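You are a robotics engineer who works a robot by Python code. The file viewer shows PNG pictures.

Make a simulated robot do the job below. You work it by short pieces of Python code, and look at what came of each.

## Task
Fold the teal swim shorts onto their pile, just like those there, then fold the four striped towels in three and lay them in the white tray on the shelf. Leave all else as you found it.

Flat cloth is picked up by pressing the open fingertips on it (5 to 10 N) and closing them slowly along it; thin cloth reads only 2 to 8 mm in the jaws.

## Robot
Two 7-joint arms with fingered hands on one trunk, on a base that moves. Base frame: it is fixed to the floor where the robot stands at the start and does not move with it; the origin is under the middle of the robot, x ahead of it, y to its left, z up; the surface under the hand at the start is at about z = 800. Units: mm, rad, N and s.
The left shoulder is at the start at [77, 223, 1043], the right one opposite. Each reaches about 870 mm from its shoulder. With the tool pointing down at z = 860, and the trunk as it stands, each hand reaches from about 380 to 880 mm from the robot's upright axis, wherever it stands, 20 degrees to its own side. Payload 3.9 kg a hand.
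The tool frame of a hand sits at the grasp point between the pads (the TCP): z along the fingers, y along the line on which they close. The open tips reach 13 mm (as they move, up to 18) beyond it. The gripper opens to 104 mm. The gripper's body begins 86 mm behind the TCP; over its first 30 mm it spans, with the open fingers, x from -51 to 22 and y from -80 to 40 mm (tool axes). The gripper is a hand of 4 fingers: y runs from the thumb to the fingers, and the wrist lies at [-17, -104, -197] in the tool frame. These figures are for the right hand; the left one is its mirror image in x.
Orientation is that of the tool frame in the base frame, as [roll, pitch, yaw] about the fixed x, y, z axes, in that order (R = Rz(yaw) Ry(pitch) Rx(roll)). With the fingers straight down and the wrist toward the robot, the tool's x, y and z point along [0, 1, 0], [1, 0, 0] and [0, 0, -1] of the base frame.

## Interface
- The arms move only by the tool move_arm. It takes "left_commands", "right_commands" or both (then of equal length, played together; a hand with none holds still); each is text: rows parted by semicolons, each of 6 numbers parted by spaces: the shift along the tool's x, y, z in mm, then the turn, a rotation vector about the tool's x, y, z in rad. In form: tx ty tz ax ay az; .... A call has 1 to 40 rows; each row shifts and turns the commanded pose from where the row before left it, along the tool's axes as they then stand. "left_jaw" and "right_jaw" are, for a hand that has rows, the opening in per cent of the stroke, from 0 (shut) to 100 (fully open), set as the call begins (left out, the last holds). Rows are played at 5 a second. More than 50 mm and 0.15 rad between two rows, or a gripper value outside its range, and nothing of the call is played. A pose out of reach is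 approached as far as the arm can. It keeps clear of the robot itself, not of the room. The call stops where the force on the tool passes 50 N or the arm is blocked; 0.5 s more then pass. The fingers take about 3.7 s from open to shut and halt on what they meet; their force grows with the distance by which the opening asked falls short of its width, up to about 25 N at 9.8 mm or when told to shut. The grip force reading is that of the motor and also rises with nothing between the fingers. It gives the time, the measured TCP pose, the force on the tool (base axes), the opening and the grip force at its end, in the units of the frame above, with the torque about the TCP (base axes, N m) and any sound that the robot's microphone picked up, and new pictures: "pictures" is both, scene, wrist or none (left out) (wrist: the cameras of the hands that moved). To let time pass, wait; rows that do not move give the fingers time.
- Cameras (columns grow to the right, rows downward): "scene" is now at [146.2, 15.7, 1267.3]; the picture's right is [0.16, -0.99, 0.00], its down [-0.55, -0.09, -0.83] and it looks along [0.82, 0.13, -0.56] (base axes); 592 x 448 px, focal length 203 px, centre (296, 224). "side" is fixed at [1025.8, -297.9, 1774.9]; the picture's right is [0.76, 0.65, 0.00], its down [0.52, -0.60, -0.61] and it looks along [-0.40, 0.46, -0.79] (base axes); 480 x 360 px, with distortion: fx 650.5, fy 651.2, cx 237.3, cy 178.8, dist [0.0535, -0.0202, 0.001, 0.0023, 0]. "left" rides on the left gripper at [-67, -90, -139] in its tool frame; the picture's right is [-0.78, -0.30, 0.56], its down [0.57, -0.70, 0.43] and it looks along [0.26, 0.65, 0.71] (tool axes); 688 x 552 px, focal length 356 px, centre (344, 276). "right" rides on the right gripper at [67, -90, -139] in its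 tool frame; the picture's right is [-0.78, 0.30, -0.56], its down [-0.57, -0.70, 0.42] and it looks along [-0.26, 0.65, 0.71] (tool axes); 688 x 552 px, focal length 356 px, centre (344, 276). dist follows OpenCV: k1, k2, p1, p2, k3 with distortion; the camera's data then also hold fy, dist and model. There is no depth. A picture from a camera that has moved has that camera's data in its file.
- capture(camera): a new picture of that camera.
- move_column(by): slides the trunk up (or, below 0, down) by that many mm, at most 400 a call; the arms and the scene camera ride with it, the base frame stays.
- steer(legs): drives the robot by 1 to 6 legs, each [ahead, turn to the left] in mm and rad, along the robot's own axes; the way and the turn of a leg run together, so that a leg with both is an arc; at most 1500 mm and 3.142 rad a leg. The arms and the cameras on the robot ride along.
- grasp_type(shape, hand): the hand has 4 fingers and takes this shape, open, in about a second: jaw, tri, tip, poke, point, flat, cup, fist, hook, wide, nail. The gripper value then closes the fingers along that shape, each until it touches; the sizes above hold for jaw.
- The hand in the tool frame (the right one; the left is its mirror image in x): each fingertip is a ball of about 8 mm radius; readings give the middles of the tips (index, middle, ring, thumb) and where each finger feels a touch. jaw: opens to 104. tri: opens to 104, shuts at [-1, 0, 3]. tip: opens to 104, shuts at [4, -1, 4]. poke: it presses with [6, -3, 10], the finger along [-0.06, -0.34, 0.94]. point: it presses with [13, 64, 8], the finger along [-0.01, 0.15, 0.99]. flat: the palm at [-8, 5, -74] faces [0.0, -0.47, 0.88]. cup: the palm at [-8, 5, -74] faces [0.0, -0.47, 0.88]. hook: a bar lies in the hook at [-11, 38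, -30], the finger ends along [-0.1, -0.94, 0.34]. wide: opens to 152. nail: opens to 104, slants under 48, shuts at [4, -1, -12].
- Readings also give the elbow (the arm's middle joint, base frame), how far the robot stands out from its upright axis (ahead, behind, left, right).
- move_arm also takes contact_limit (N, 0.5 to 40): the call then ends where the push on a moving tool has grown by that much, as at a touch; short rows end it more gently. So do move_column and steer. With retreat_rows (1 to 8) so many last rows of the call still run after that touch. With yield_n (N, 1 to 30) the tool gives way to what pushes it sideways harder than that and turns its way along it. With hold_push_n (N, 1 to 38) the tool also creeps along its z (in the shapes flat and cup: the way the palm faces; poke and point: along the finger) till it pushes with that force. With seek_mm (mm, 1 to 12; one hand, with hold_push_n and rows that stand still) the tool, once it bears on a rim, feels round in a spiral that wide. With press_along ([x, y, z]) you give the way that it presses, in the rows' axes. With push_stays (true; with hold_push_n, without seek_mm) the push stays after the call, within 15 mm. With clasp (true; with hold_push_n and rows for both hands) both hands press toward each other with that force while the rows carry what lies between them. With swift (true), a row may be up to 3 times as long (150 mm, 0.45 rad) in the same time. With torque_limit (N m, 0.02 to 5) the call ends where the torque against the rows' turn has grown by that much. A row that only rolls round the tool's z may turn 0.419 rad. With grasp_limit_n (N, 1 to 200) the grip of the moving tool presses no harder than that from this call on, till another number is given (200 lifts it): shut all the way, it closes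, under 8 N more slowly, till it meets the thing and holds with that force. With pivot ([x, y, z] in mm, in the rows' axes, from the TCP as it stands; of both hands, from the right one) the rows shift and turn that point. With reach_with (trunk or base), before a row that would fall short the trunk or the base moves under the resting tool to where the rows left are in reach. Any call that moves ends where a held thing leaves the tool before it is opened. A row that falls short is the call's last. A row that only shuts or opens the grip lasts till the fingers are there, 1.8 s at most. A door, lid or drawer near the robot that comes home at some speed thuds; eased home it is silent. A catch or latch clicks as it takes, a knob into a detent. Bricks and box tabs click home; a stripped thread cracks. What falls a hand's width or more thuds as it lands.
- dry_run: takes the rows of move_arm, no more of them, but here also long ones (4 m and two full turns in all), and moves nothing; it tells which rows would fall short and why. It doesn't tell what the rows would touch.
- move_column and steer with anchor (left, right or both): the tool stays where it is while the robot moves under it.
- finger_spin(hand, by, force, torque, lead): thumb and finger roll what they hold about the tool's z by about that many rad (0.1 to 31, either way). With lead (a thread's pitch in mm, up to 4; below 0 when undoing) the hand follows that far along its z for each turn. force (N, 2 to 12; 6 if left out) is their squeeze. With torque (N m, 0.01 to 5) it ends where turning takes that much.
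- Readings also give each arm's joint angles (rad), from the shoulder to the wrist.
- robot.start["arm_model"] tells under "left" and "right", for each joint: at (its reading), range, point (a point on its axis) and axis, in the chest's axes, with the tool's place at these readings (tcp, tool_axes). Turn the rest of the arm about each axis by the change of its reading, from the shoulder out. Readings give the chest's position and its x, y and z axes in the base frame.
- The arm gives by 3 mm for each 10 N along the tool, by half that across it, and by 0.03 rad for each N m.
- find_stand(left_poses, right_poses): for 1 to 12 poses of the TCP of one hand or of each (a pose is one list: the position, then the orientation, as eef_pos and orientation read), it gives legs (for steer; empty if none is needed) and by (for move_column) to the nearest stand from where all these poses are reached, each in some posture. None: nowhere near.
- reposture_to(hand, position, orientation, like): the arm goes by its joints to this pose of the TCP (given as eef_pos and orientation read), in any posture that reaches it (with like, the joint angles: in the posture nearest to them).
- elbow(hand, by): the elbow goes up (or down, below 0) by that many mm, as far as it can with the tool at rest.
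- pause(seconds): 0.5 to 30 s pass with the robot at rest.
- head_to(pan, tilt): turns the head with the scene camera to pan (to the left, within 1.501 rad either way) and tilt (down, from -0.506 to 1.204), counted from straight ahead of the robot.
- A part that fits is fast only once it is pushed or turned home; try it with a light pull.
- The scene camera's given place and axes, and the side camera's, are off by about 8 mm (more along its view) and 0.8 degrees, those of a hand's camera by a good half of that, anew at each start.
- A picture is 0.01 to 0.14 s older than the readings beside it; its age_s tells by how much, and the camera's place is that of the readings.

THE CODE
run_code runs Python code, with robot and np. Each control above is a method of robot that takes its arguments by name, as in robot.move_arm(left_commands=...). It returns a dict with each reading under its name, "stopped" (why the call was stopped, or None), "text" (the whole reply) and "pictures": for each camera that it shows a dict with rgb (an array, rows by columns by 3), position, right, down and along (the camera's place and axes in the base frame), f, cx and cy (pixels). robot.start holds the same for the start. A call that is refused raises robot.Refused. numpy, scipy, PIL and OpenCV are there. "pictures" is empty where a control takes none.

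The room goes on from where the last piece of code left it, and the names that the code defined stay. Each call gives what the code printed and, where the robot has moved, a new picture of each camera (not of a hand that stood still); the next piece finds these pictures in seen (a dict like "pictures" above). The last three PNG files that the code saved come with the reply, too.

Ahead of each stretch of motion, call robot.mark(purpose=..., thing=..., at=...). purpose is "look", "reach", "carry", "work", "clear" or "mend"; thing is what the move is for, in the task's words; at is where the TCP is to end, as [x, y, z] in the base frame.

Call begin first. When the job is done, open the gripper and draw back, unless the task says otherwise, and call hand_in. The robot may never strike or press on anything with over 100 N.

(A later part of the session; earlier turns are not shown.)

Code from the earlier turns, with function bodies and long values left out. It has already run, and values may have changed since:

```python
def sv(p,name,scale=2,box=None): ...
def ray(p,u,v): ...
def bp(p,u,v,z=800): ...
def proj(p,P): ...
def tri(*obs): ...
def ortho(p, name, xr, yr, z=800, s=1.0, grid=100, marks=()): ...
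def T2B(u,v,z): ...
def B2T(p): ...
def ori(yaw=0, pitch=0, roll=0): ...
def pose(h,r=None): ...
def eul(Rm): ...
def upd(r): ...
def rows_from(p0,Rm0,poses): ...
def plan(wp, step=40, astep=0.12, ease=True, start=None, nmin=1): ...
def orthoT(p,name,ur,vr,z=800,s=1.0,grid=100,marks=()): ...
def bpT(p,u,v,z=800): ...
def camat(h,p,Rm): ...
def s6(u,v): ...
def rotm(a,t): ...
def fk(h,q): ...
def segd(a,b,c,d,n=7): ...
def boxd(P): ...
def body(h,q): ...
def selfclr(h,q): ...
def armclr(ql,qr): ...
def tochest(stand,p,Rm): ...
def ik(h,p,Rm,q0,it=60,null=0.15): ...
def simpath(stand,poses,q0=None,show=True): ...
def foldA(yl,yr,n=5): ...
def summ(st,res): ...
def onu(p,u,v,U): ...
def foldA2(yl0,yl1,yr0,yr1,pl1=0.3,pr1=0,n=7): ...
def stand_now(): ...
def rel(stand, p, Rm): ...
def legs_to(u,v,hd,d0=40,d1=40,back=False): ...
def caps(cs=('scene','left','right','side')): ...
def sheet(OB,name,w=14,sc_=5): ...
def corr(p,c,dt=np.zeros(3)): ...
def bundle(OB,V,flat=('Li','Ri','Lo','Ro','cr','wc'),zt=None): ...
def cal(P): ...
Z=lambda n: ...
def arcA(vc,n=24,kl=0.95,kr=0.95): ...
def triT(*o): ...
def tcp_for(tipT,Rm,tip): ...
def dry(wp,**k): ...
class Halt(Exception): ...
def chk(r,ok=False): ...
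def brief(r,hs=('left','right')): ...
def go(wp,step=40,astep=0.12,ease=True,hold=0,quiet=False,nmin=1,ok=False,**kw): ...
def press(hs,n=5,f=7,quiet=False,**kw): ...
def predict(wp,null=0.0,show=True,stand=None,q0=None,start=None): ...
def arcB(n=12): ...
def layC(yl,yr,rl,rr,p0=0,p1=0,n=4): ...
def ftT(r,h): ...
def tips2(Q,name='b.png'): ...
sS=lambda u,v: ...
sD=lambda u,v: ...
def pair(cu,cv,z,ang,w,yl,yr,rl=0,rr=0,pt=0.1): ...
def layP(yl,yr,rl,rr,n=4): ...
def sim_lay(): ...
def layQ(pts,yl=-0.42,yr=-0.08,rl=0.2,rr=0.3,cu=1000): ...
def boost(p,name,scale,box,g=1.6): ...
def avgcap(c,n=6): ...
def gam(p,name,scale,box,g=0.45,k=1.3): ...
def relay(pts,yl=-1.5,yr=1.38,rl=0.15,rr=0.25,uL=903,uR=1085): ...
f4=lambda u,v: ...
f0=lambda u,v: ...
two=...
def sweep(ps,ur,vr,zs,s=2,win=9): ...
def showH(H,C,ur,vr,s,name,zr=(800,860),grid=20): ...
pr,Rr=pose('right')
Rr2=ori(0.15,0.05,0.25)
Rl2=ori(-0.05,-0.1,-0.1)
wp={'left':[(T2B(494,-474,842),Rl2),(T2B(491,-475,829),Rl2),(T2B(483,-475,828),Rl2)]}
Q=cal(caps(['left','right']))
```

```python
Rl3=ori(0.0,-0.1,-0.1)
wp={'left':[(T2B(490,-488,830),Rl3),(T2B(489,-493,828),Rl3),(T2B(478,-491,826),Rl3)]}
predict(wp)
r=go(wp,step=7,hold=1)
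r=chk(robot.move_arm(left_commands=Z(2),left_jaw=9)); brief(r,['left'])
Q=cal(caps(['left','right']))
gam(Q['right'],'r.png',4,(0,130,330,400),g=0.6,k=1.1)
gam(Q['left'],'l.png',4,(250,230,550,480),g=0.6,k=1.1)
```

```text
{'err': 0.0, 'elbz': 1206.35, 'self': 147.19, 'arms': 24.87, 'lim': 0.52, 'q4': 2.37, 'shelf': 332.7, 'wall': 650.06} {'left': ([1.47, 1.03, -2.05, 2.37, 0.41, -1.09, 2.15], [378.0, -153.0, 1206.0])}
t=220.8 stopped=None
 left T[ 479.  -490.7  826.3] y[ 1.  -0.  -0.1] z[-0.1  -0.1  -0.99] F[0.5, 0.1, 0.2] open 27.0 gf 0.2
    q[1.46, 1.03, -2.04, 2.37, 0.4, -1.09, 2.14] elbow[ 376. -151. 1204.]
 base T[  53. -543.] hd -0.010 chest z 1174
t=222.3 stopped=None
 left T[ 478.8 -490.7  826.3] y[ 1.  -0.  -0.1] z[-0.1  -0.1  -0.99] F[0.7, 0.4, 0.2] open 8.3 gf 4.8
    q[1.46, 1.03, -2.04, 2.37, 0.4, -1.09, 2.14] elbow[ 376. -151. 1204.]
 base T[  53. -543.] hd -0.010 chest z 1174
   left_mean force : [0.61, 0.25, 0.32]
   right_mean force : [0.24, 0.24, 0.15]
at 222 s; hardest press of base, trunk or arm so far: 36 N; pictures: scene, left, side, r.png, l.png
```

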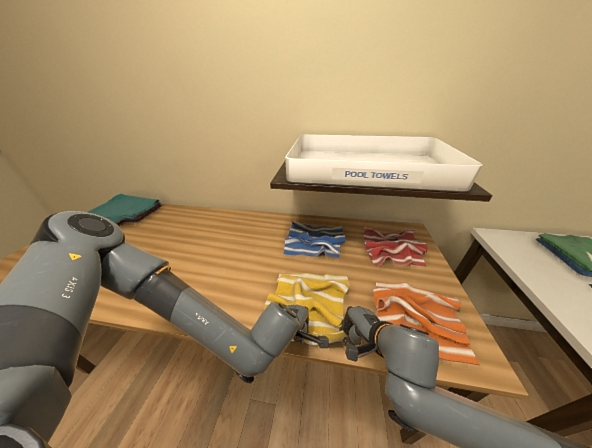

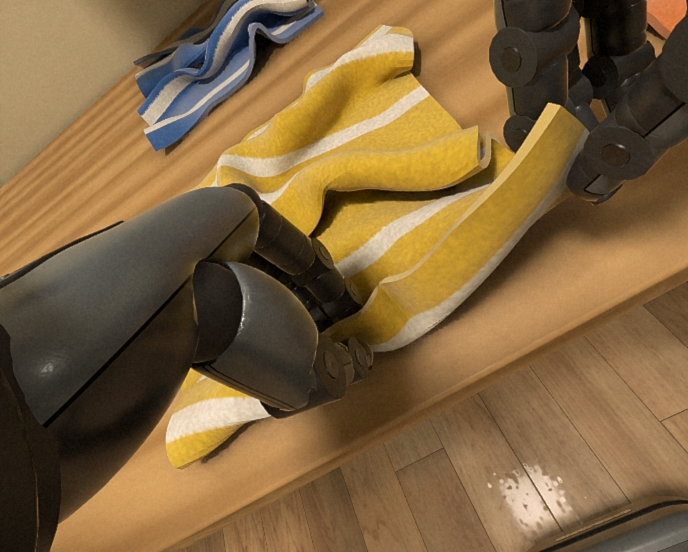

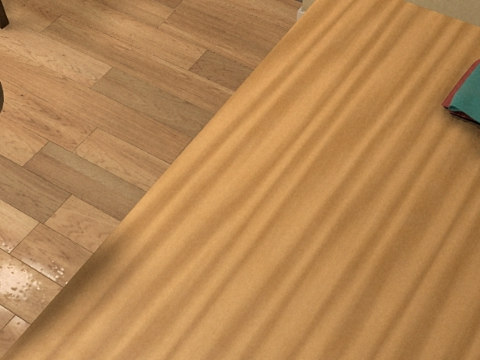

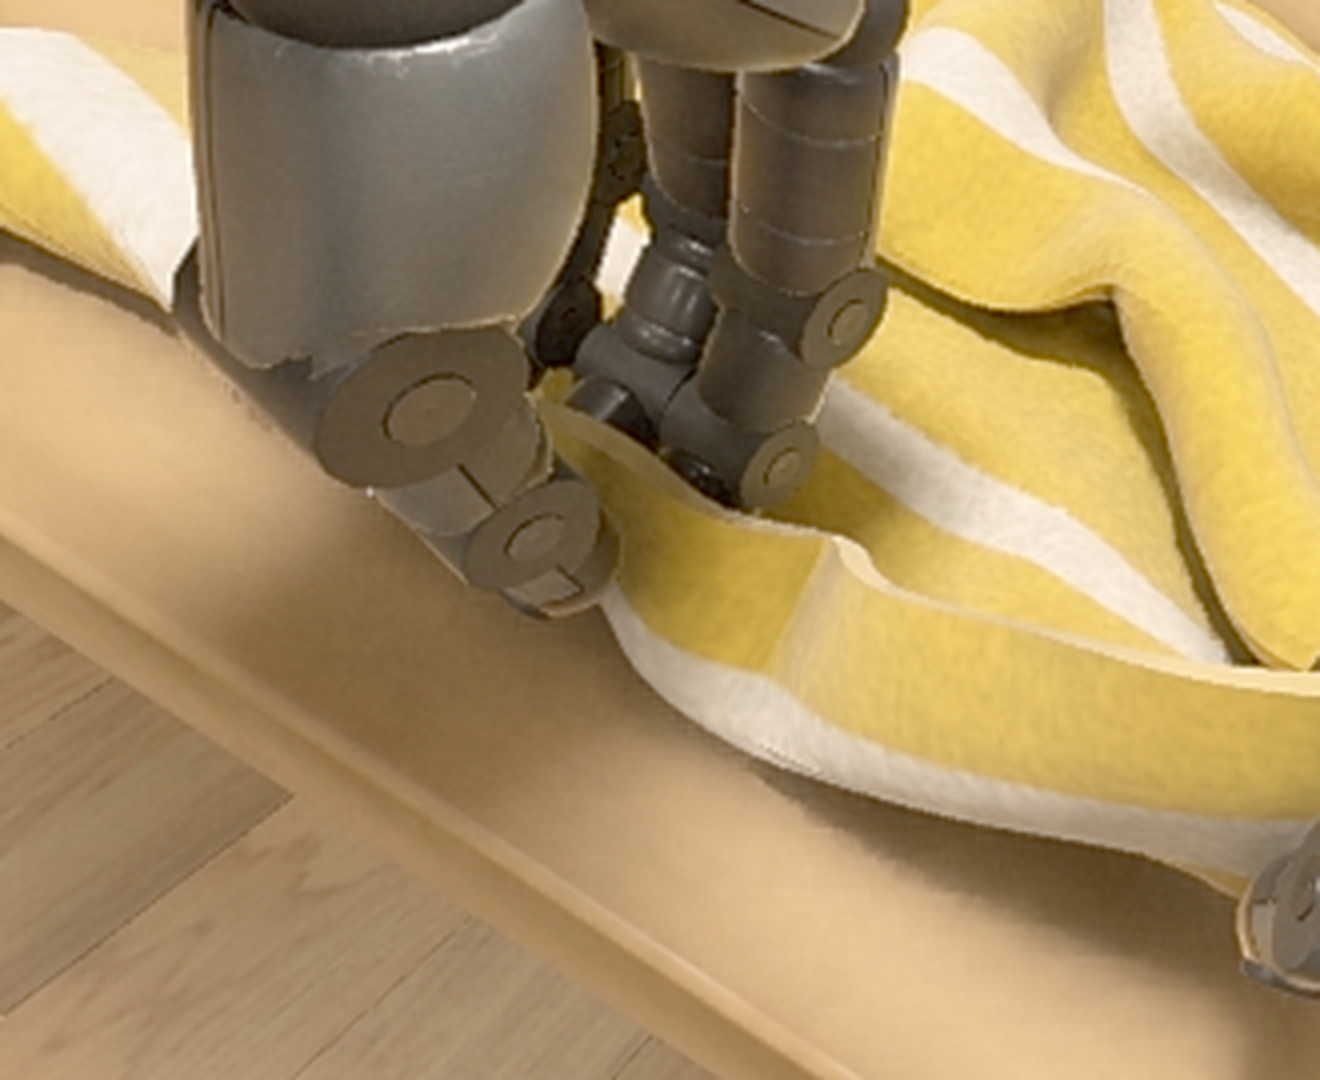

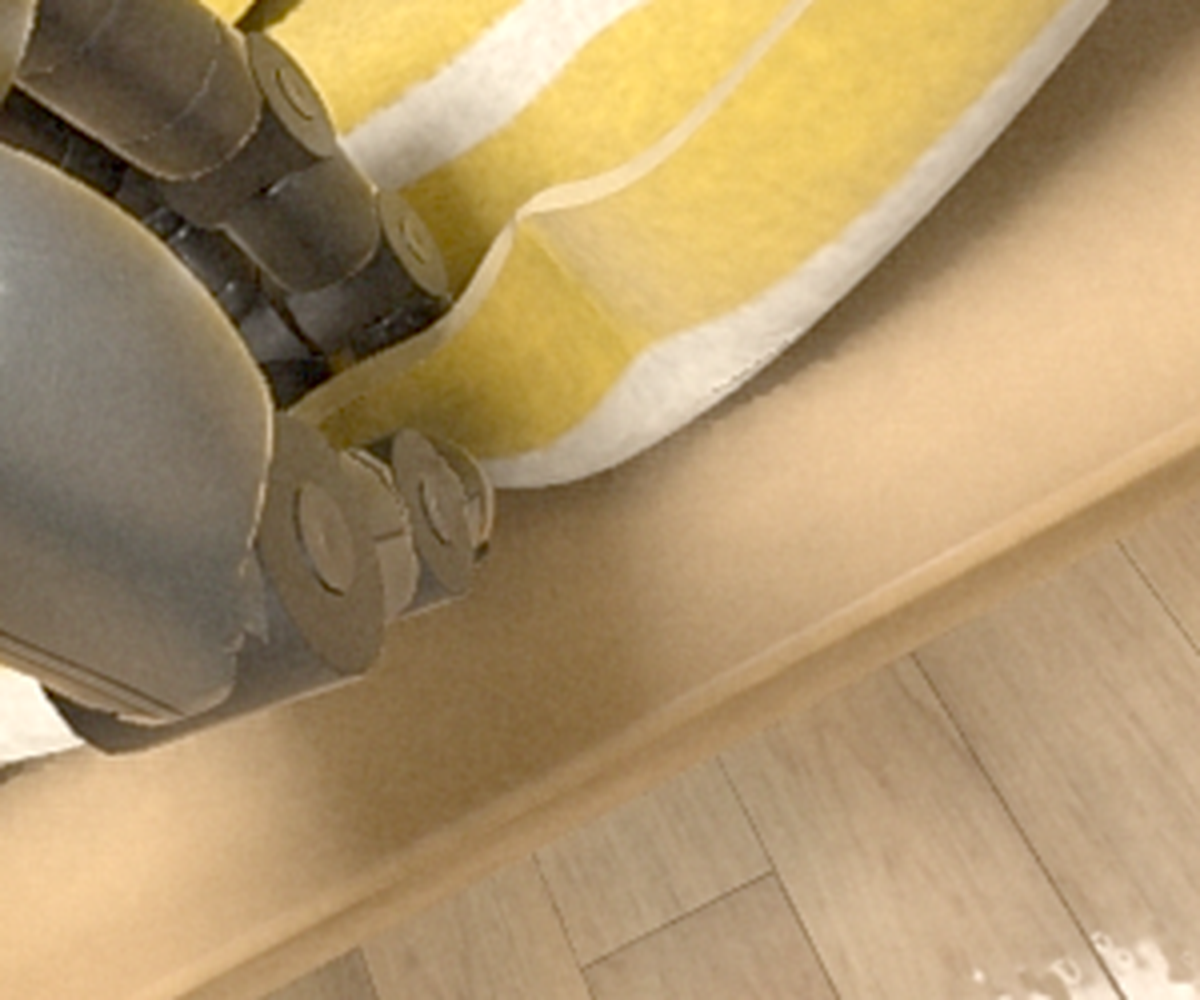

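```python
wp={'left':[(T2B(477,-490,826),Rl3),(T2B(474,-440,825),ori(0,-0.08,-0.05))]}
r=go(wp,step=9,left_jaw=13.5)
Q=cal(caps(['left','right']))
gam(Q['right'],'r.png',4,(0,90,330,360),g=0.6,k=1.1)
gam(Q['left'],'l.png',3,(150,230,550,520),g=0.6,k=1.1)
```

```text
t=224.3 stopped=None
 left T[ 473.3 -440.3  825. ] y[ 1.    0.   -0.08] z[-0.08 -0.05 -1.  ] F[0.4, 0.2, 0.3] open 14.6 gf 0.2
    q[1.46, 1.17, -2.13, 2.43, 0.31, -1.07, 2.08] elbow[ 349. -122. 1216.]
 base T[  53. -543.] hd -0.010 chest z 1175
at 225 s; hardest press of base, trunk or arm so far: 36 N; pictures: scene, left, side, r.png, l.png
```

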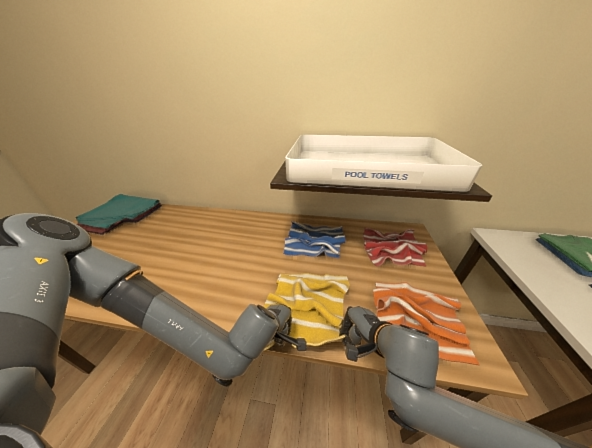

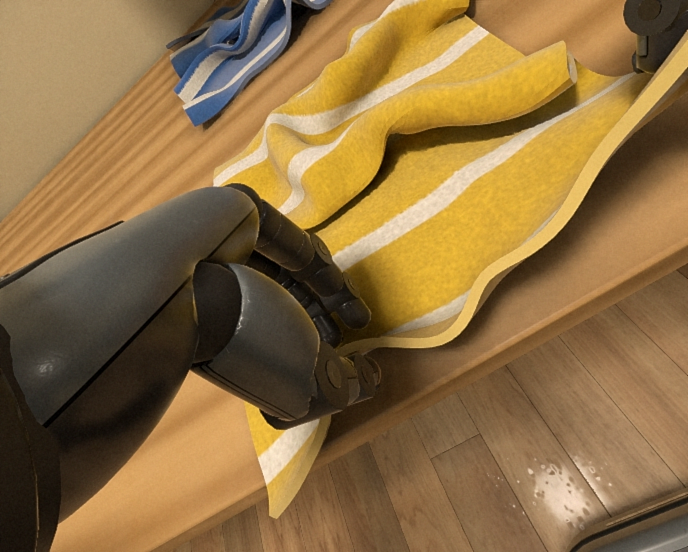

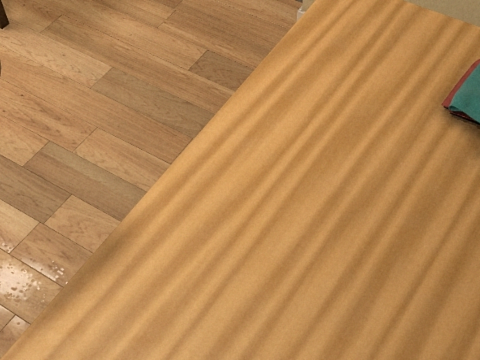

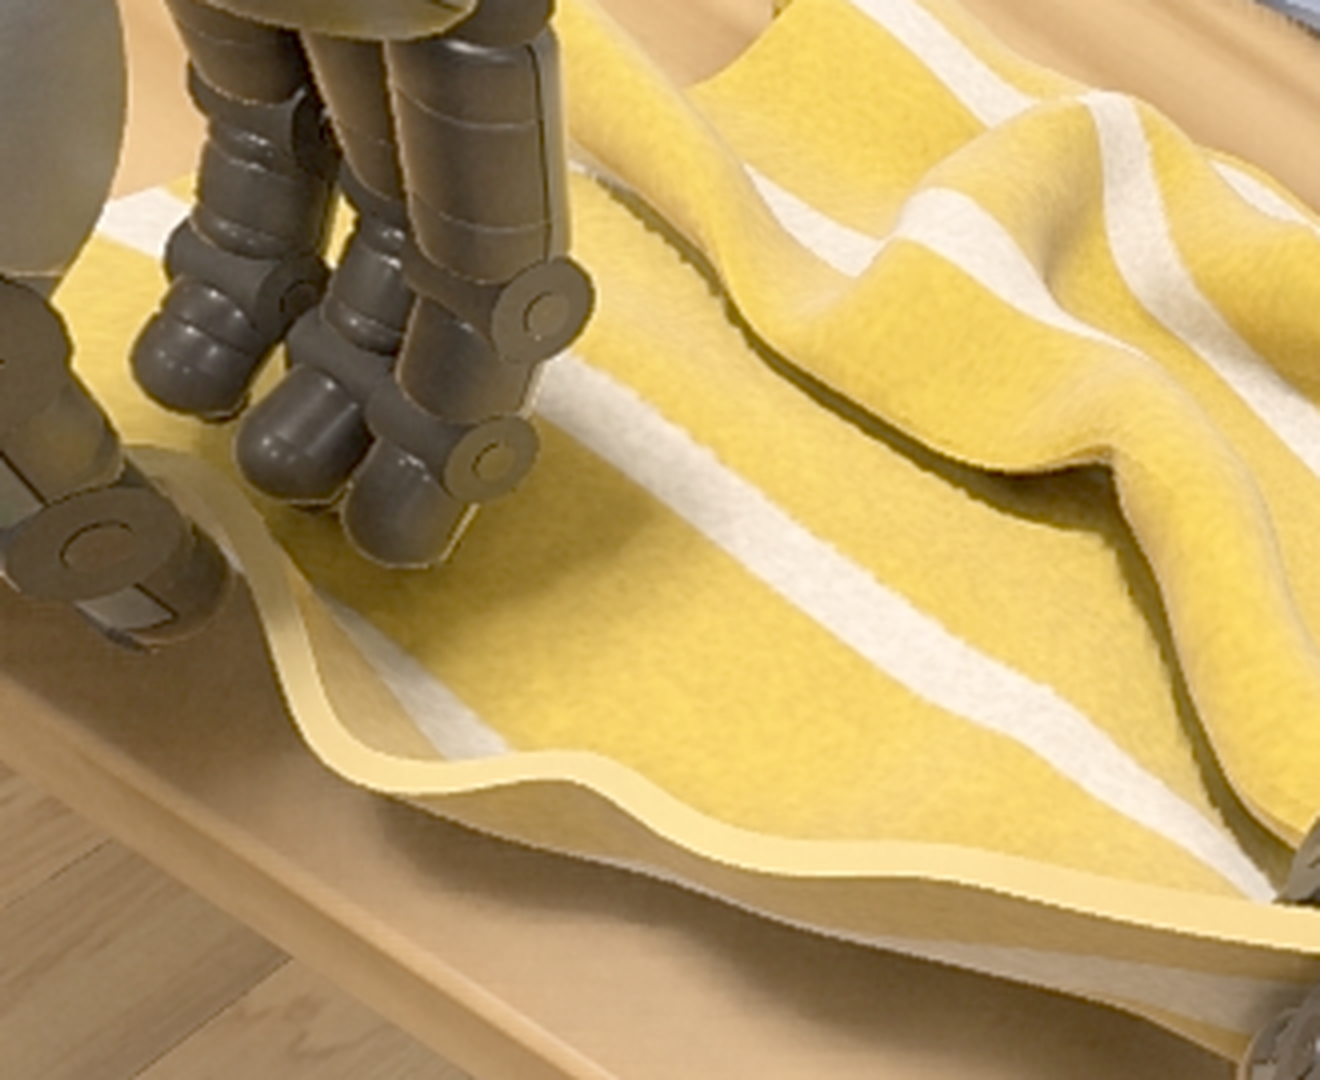

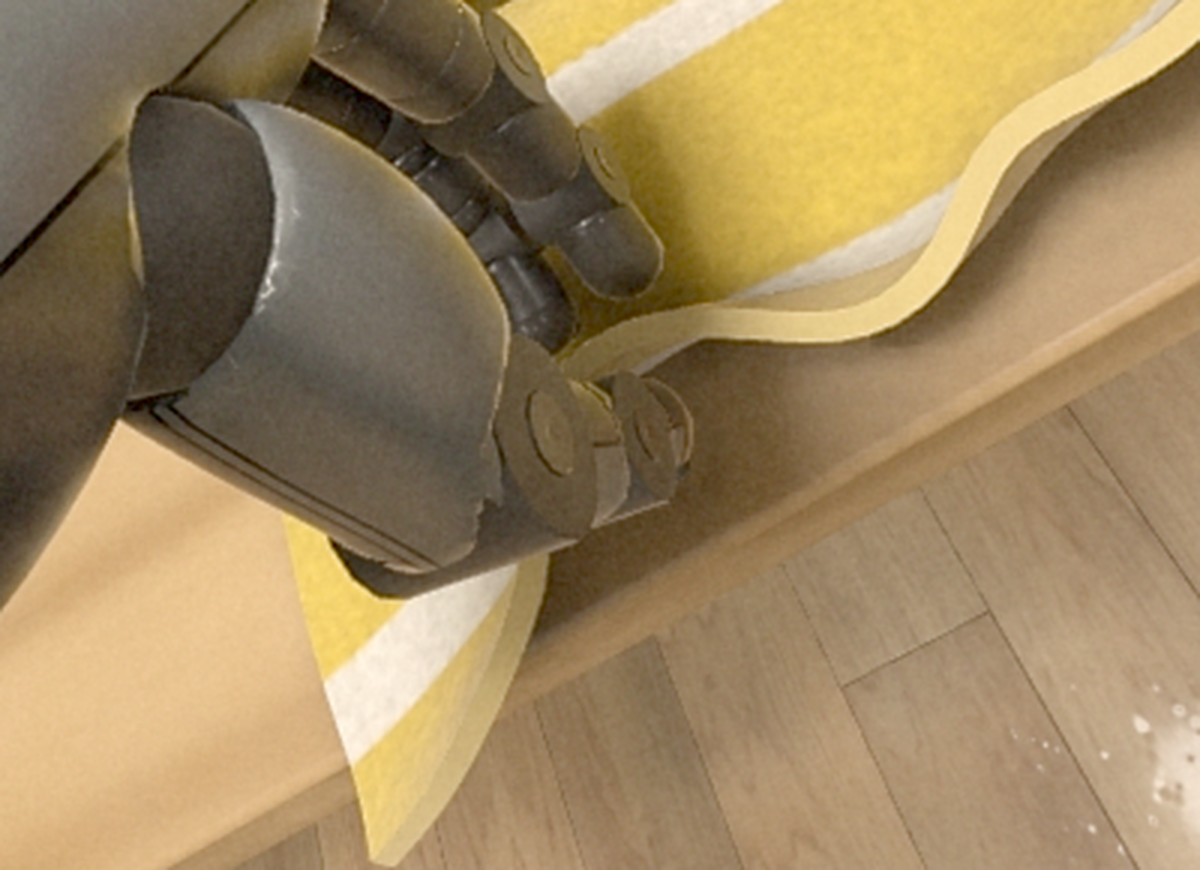

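```python
for z in (808,818,828): print(z,bpT(Q['left'],277,517,z).round(),bpT(Q['left'],246,402,z).round())
Q=cal(caps(['left','right','scene']))
two(Q,(420,560),(-500,-330),815,'a.png',s=4,grid=20,cs=('left','scene'))
gam(Q['scene'],'s.png',8,(240,260,380,370),g=0.8,k=1.0)
```

```text
808 [ 422. -367.  808.] [ 484. -361.  808.]
818 [ 420. -375.  818.] [ 479. -369.  818.]
828 [ 418. -383.  828.] [ 473. -378.  828.]
at 225 s; hardest press of base, trunk or arm so far: 36 N; pictures: a.png, s.png
```

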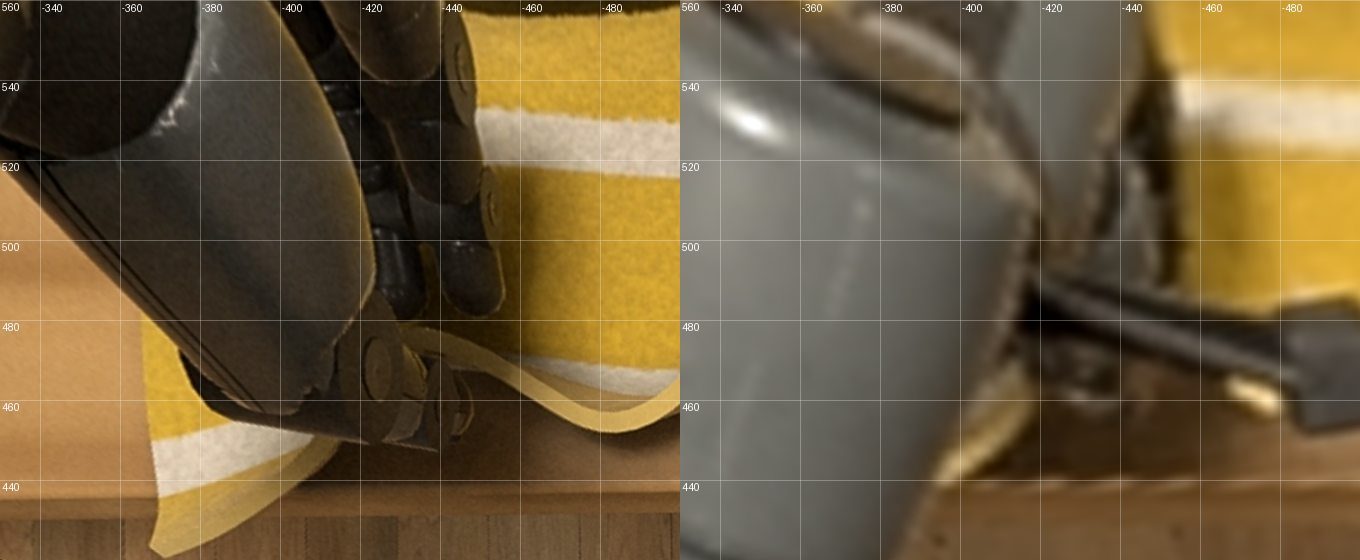

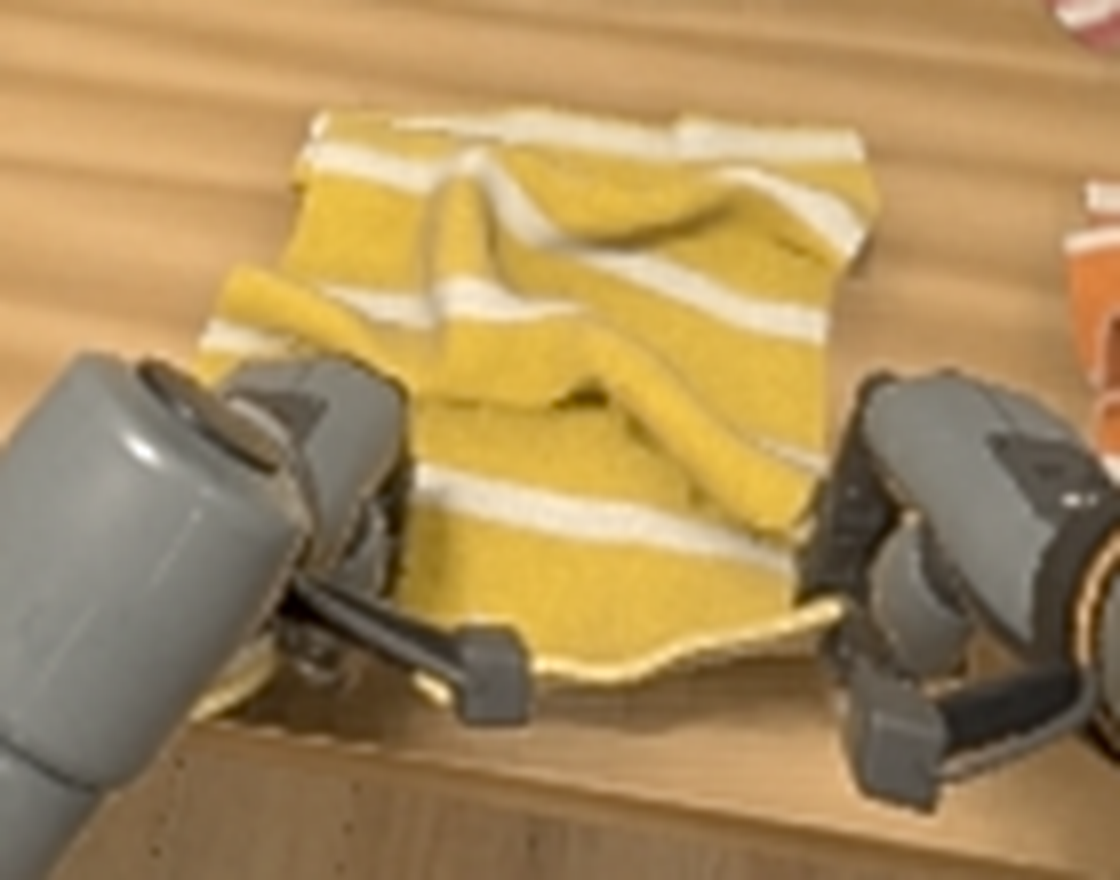

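```python
wp={'left':[(T2B(466,-420,823),ori(0.05,-0.02,-0.02)),(T2B(455,-385,823),ori(0.05,0.03,0))]}
predict(wp)
r=go(wp,step=9)
Q=cal(caps(['left','right']))
gam(Q['right'],'r.png',4,(0,90,330,360),g=0.6,k=1.1)
gam(Q['left'],'l.png',3,(150,230,550,520),g=0.6,k=1.1)
```

```text
{'err': 10.58, 'elbz': 1209.76, 'self': 113.08, 'arms': 69.88, 'lim': 0.32, 'q4': 2.48, 'shelf': 357.81, 'wall': 670.84} {'left': ([1.38, 1.32, -2.25, 2.48, 0.03, -1.16, 2.14], [312.0, -89.0, 1213.0])}
t=226.8 stopped=None
 left T[ 455.1 -384.6  823.6] y[1.   0.05 0.03] z[ 0.03  0.   -1.  ] F[0.5, 0.3, 0.4] open 14.6 gf 0.1
    q[1.33, 1.34, -2.19, 2.51, 0.03, -1.17, 2.1] elbow[ 306.  -85. 1206.]
 base T[  53. -543.] hd -0.010 chest z 1174
at 227 s; hardest press of base, trunk or arm so far: 36 N; pictures: scene, left, side, r.png, l.png
```

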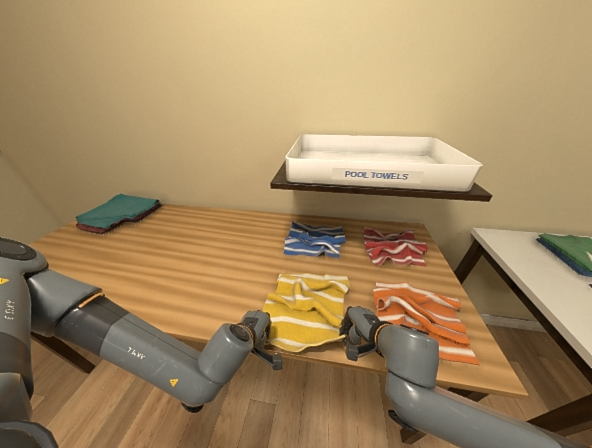

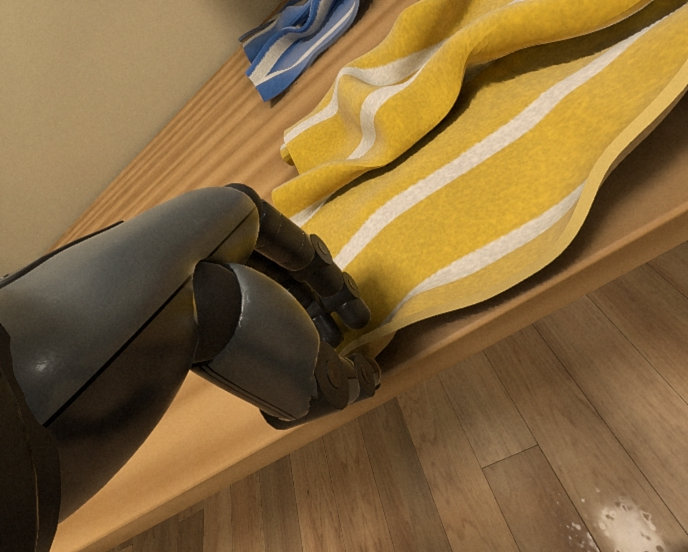

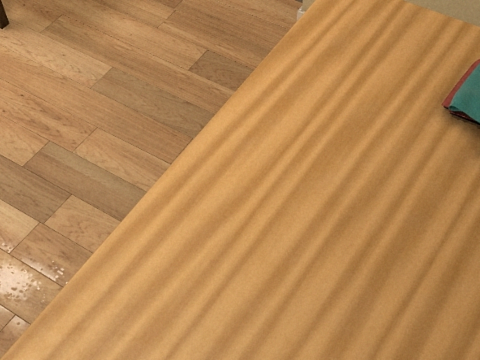

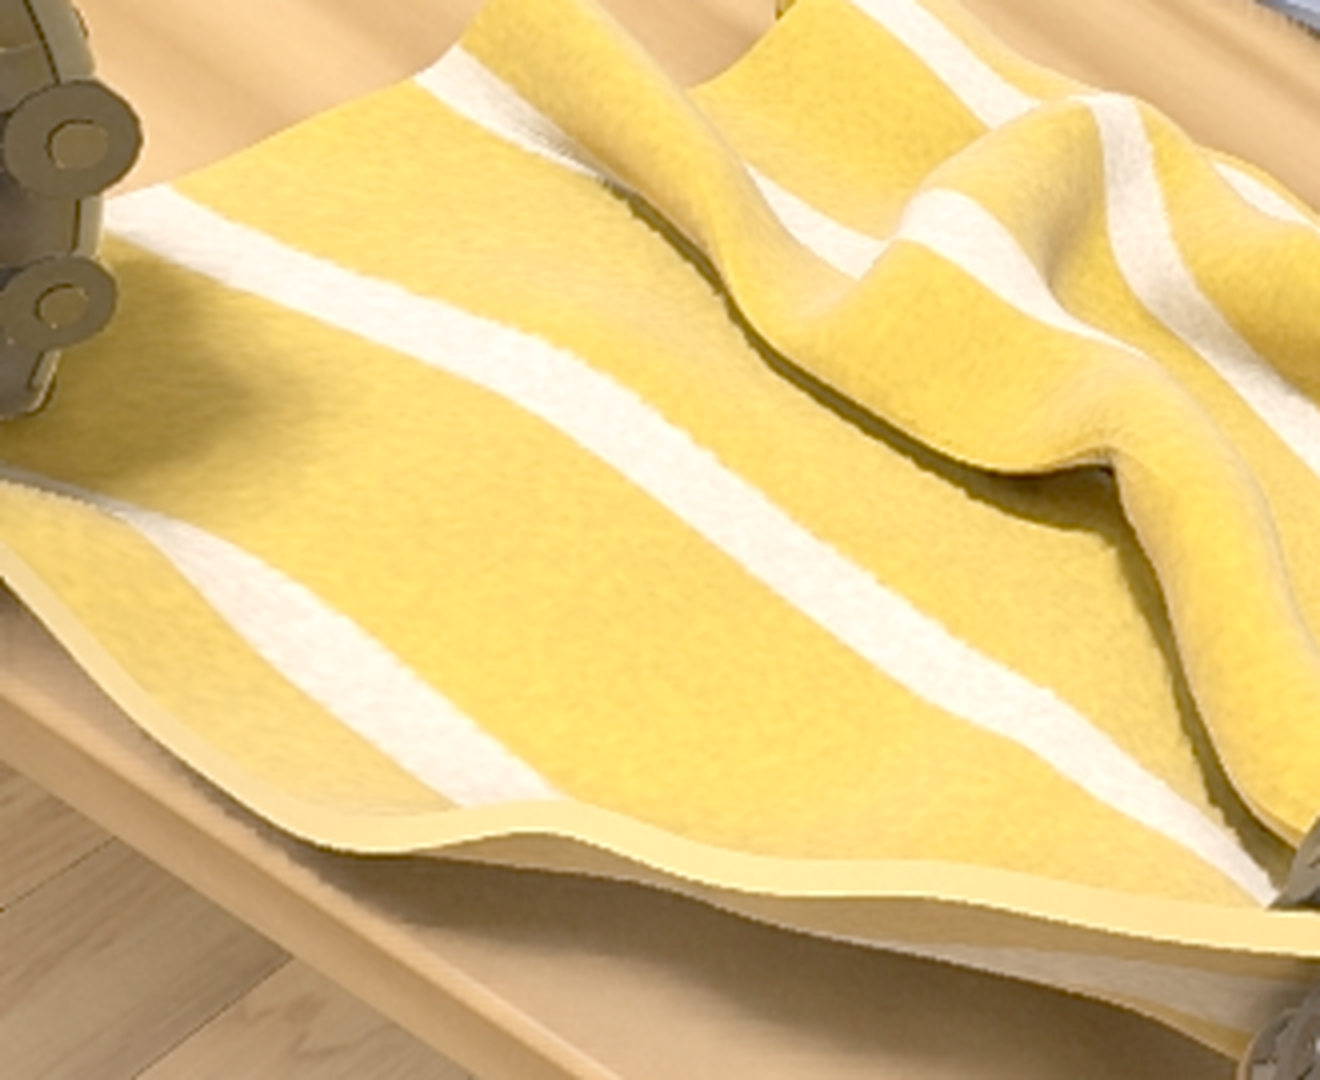

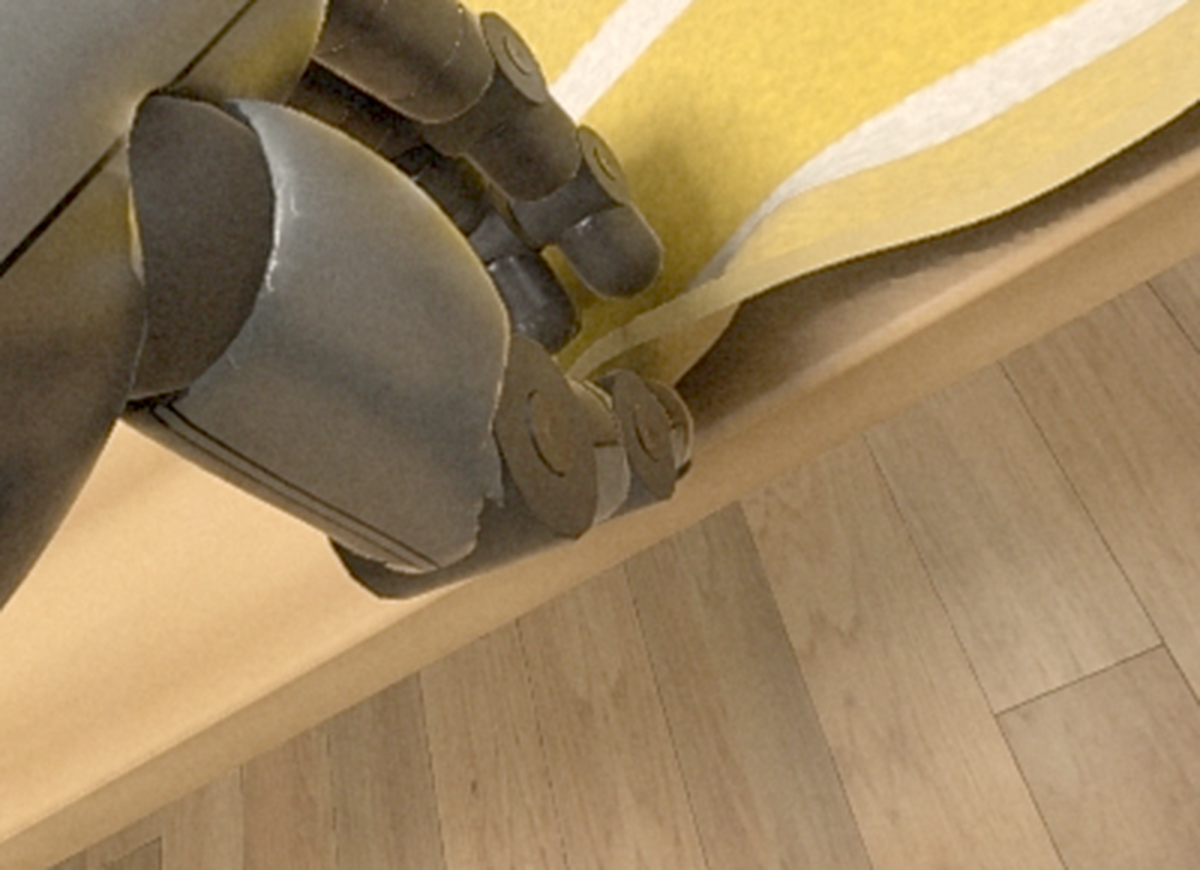

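```python
def both(pts,w=218,yl=0.0,yr=0.0):
    L=[];R_=[]
    for (u,v,z,pt) in pts:
        L.append((T2B(u,v+w/2,z),ori(yl,pt))); R_.append((T2B(u,v-w/2,z),ori(yr,pt)))
    return {'left':L,'right':R_}
wp=both([(490,-492,900,0.03),(495,-460,1050,0.0),(485,-395,1140,0.0)])
w,q=predict(wp); dry(wp)
st=list(stand_now()); print(st); st[0]-=68
st0={h:(wp[h][-1][0]+T2B(-68,0,0)-T2B(0,0,0),wp[h][-1][1]) for h in wp}
wp2=both([(420,-392,1050,0.0),(520,-390,985,-0.2),(640,-390,935,-0.3),(725,-390,915,-0.2),(700,-390,897,0.1),(655,-390,875,0.4),(615,-390,833,0.65)])
w,q2=predict(wp2,stand=st,q0=q,start=st0)
st1={h:wp2[h][-1] for h in wp2}
wp3=both([(580,-390,835,0.6),(480,-390,835,0.15),(490,-390,870,0.0),(560,-390,915,-0.2),(640,-390,890,-0.45),(675,-390,840,-0.6),(705,-390,845,-0.6)])
w,q3=predict(wp3,stand=st,q0=q2,start=st1)
```

```text
{'err': 180.34, 'elbz': 1024.31, 'self': 119.87, 'arms': 81.01, 'lim': 0.03, 'q4': 2.48, 'shelf': 212.38, 'wall': 571.82} {'left': ([2.94, 2.24, -2.54, 2.48, 1.37, -1.46, 0.96], [138.0, -43.0, 1208.0]), 'right': ([1.48, 0.68, -0.91, 2.28, 1.16, -1.98, 1.7], [418.0, -847.0, 1210.0])}
11 rows: left hand would fall short: row 6, 7, 8, 9, 10, 11 (row 6: the arm would meet the robot's body; short by 7.0 mm and 0.0 rad; another posture of the arm reaches the last pose; with reach_with the robot looks for a place from which the rows are in reach)
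[np.float64(53.01428284210335), np.float64(-543.3265462083897), -0.010000000000000009, 1174.3]
{'err': 142.26, 'elbz': 1043.5, 'self': 68.6, 'arms': 47.99, 'lim': 0.03, 'q4': 2.48, 'shelf': 71.21, 'wall': 413.7} {'left': ([1.08, 1.28, -1.9, 1.74, -0.69, -0.88, 2.51], [235.0, -83.0, 1159.0]), 'right': ([1.03, 0.46, -1.65, 1.49, -0.31, -1.28, 2.01], [317.0, -827.0, 1043.0])}
{'err': 77.3, 'elbz': 1039.69, 'self': 43.55, 'arms': 48.0, 'lim': 0.22, 'q4': 2.31, 'shelf': 71.64, 'wall': 420.19} {'left': ([1.35, 0.37, -1.34, 0.22, 1.61, -1.32, 0.11], [362.0, -322.0, 1133.0]), 'right': ([1.49, -0.16, -1.42, 0.08, 1.6, -1.3, 0.51], [321.0, -622.0, 1131.0])}
at 227 s; hardest press of base, trunk or arm so far: 36 N; pictures: scene, side
```

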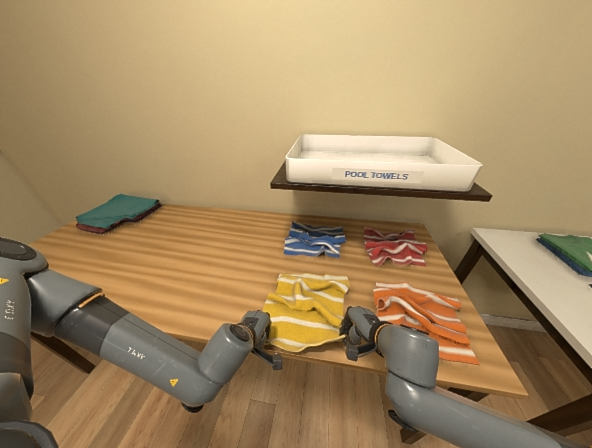

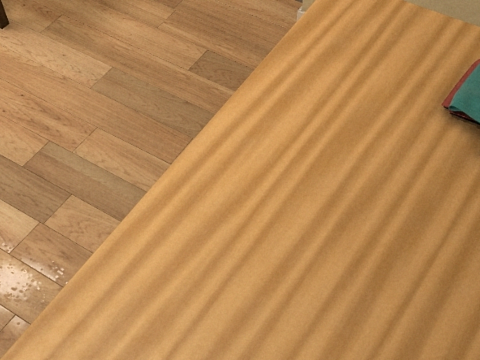

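```python
cv=-525
for pt in (-0.35,-0.5):
    path=[(485,-498,900,-0.1),(470,-515,1040,pt*0.8),(430,cv,1140,pt),(418,cv,1060,pt),(520,cv,985,pt),(640,cv,935,-0.3),(725,cv,915,-0.1),(700,cv,897,0.15),(655,cv,875,0.4),(615,cv,833,0.65),(580,cv,835,0.6),(480,cv,835,0.15),(490,cv,870,0.0),(560,cv,915,-0.2),(640,cv,890,-0.4),(675,cv,840,-0.5),(705,cv,845,-0.5)]
    wp=both(path); predict(wp); dry(wp)
```

```text
{'err': 116.06, 'elbz': 987.76, 'self': 88.05, 'arms': 47.99, 'lim': 0.03, 'q4': 2.48, 'shelf': 46.76, 'wall': 407.2} {'left': ([1.7, 0.63, -2.08, 1.24, 1.98, -0.87, 0.79], [427.0, -272.0, 1239.0]), 'right': ([1.05, 0.44, -0.91, 1.13, 0.97, -1.49, 0.75], [399.0, -820.0, 1068.0])}
40 rows: left hand would fall short: row 6, 7, 8, 9, 10, 39, 40 (row 6: joint 4, 6 at its end (1 is at the shoulder); short by 42.0 mm and 0.052 rad; another posture of the arm reaches the last pose; with reach_with the robot looks for a place from which the rows are in reach) | right hand would fall short: row 11, 12 (row 11: joint 4, 6 at its end (1 is at the shoulder); short by 24.0 mm and 0.0 rad; another posture of the arm reaches the last pose; with reach_with the robot looks for a place from which the rows are in reach)
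{'err': 76.65, 'elbz': 1012.31, 'self': 90.98, 'arms': 47.99, 'lim': 0.03, 'q4': 2.48, 'shelf': 46.76, 'wall': 407.2} {'left': ([1.66, 0.66, -2.0, 1.25, 1.9, -0.91, 0.81], [426.0, -262.0, 1231.0]), 'right': ([1.12, 0.49, -1.04, 1.15, 1.09, -1.43, 0.8], [404.0, -829.0, 1086.0])}
40 rows: left hand would fall short: row 12 (row 12: joint 4, 6 at its end (1 is at the shoulder); short by 20.0 mm and 0.0 rad; another posture of the arm reaches the last pose; with reach_with the robot looks for a place from which the rows are in reach)
at 227 s; hardest press of base, trunk or arm so far: 36 N; pictures: scene, side
```

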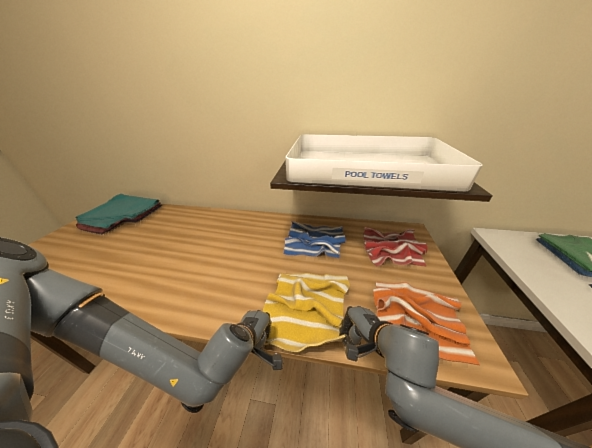

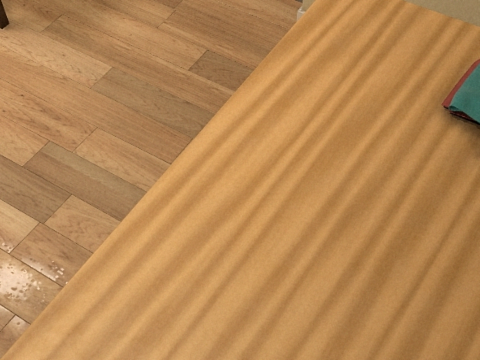

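```python
cv=-530
wp=both([(480,-498,890,-0.08),(480,-515,1000,-0.3),(478,cv,1090,-0.4)])
w,q=predict(wp); ok=dry(wp)
if ok:
    robot.mark(purpose='work',thing='yellow striped towel',at=wp['left'][-1][0].tolist())
    r=chk(robot.move_arm(left_commands=Z(3),left_jaw=0)); brief(r,['left'])
    r=go(wp,step=35)
```

```text
{'err': 83.9, 'elbz': 1030.04, 'self': 126.02, 'arms': 47.99, 'lim': 0.03, 'q4': 2.48, 'shelf': 238.51, 'wall': 610.35} {'left': ([2.5, 1.38, -2.11, 2.38, 1.95, -1.14, 1.24], [246.0, -135.0, 1394.0]), 'right': ([1.08, 0.97, -0.59, 2.33, 1.49, -1.98, 1.42], [357.0, -953.0, 1150.0])}
9 rows: every row is in reach
t=228.7 stopped=None
 left T[ 454.9 -384.6  823.6] y[1.   0.05 0.03] z[ 0.03  0.   -1.  ] F[0.3, 0.2, 0.3] open 0.0 gf 24.5
    q[1.33, 1.34, -2.19, 2.51, 0.03, -1.17, 2.1] elbow[ 306.  -85. 1206.]
 base T[  53. -543.] hd -0.010 chest z 1174
   left_mean force : [0.35, 0.22, 0.38]
   right_mean force : [0.19, 0.4, 0.01]
t=232.5 stopped=None
 left T[ 478.6 -421.3 1090.1] y[ 0.92  0.   -0.39] z[-0.39  0.   -0.92] F[1.1, 0.2, -0.4] open 0.0 gf 25.1
    q[0.98, 1.05, -0.48, 2.37, 1.5, -1.99, 1.36] elbow[ 342. -118. 1142.]
 right T[ 477.6 -639.8 1089.6] y[ 0.92  0.   -0.38] z[-0.38  0.   -0.92] F[-0.2, 0.2, -0.6] open 0.0 gf 24.8
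    q[1.24, 1.14, -0.75, 2.35, 1.6, -1.79, 1.43] elbow[ 343. -974. 1203.]
 base T[  53. -543.] hd -0.010 chest z 1174
at 233 s; hardest press of base, trunk or arm so far: 36 N; pictures: scene, right, left, side
```

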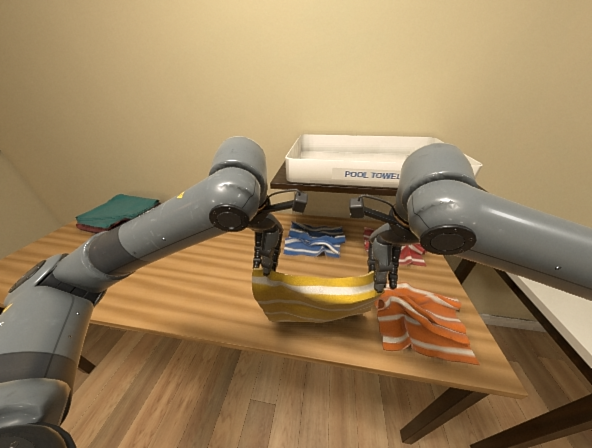

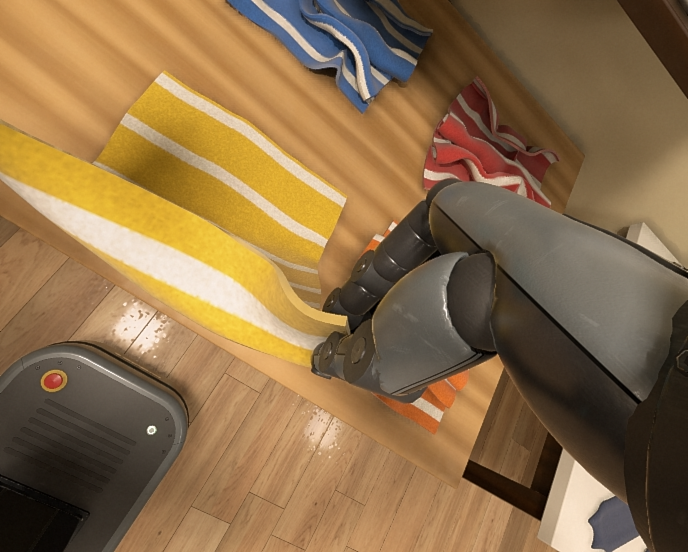

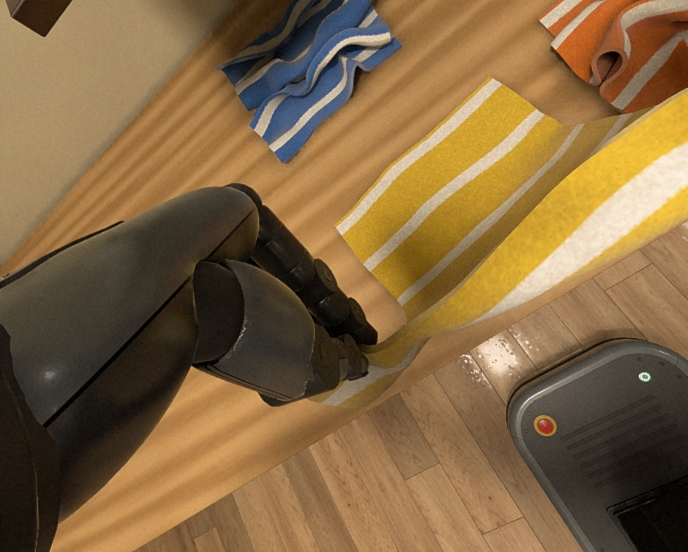

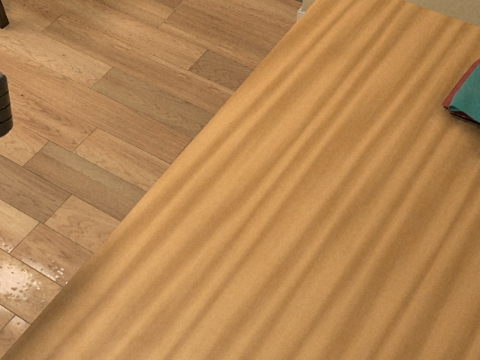

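```python
Q=cal(caps(['left','right','scene']))
L,Rr_=Q['left'],Q['right']
print('far-left',triT((L,337,226),(Rr_,163,70)))
print('far-right',triT((L,494,78),(Rr_,347,199)))
print('s5 left',triT((L,369,268),(Rr_,127,117)))
print('s5 right',triT((L,539,114),(Rr_,326,242)))
print('s4 left',triT((L,403,303),(Rr_,97,163)))
two(Q,(420,760),(-740,-340),806,'a.png',s=1.8,grid=50)
```

```text
[ 676. -384.  809.] [array([-0.9, -1.4]), array([-1.3,  1.6])]
far-left [ 675.78055688 -384.21117856  809.04239104]
[ 708. -657.  794.] [array([-0.2, -0.4]), array([-0.2,  0.3])]
far-right [ 708.44807832 -656.93183744  793.92663228]
[ 602. -390.  802.] [array([-1.5, -2.7]), array([-2.7,  2.6])]
s5 left [ 601.52468239 -389.77418198  802.09279108]
[ 634. -666.  791.] [array([-0.7, -1.1]), array([-0.7,  0.8])]
s5 right [ 634.33196225 -665.69903613  790.70434012]
[ 534. -406.  814.] [array([-1.8, -3.5]), array([-3.6,  3.1])]
s4 left [ 534.41510387 -405.63073833  814.49854498]
at 234 s; hardest press of base, trunk or arm so far: 36 N; pictures: a.png
```

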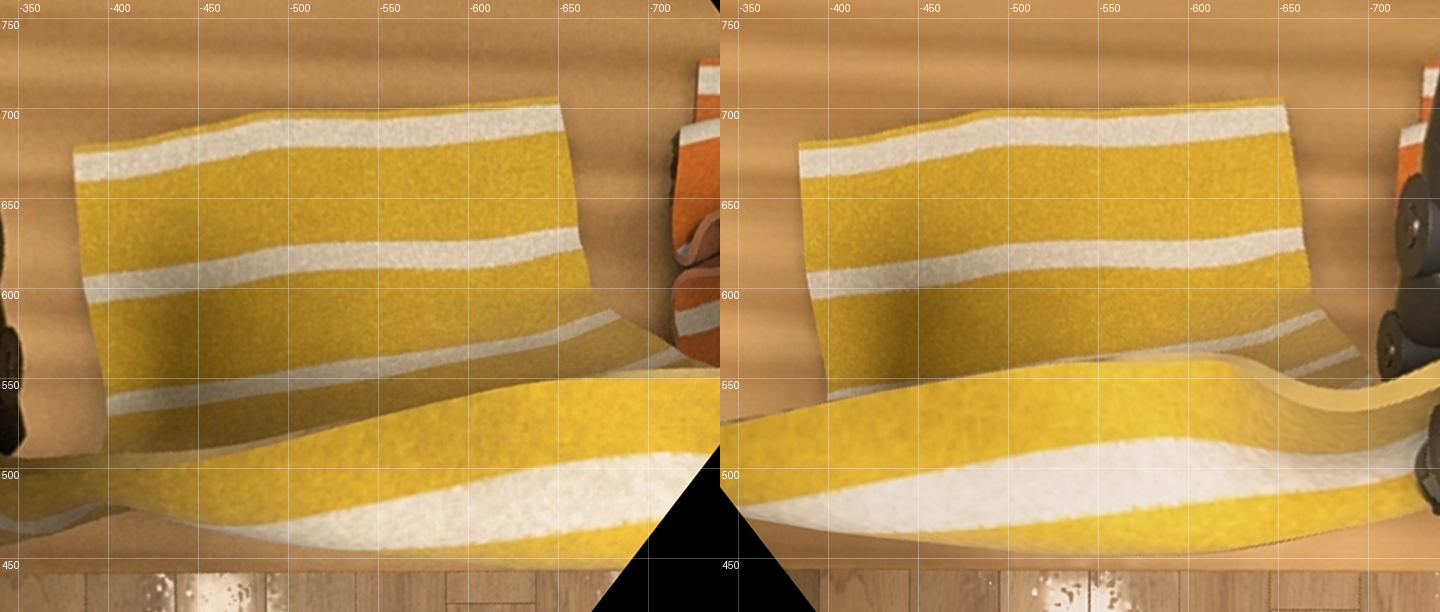

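```python
Q=cal({c:avgcap(c,8) for c in ['left','right','scene']})
gam(Q['scene'],'s.png',7,(235,240,405,345),g=0.6,k=1.1)
gam(Q['right'],'r.png',5,(200,150,400,380),g=0.6,k=1.1)
gam(Q['left'],'l.png',3,(290,50,688,440),g=0.6,k=1.1)
for c in Q: print(c,B2T(Q[c]['position']).round())
```

```text
left [ 449. -484. 1252.]
right [ 445. -581. 1252.]
scene [ 192. -530. 1412.]
at 234 s; hardest press of base, trunk or arm so far: 36 N; pictures: s.png, r.png, l.png
```

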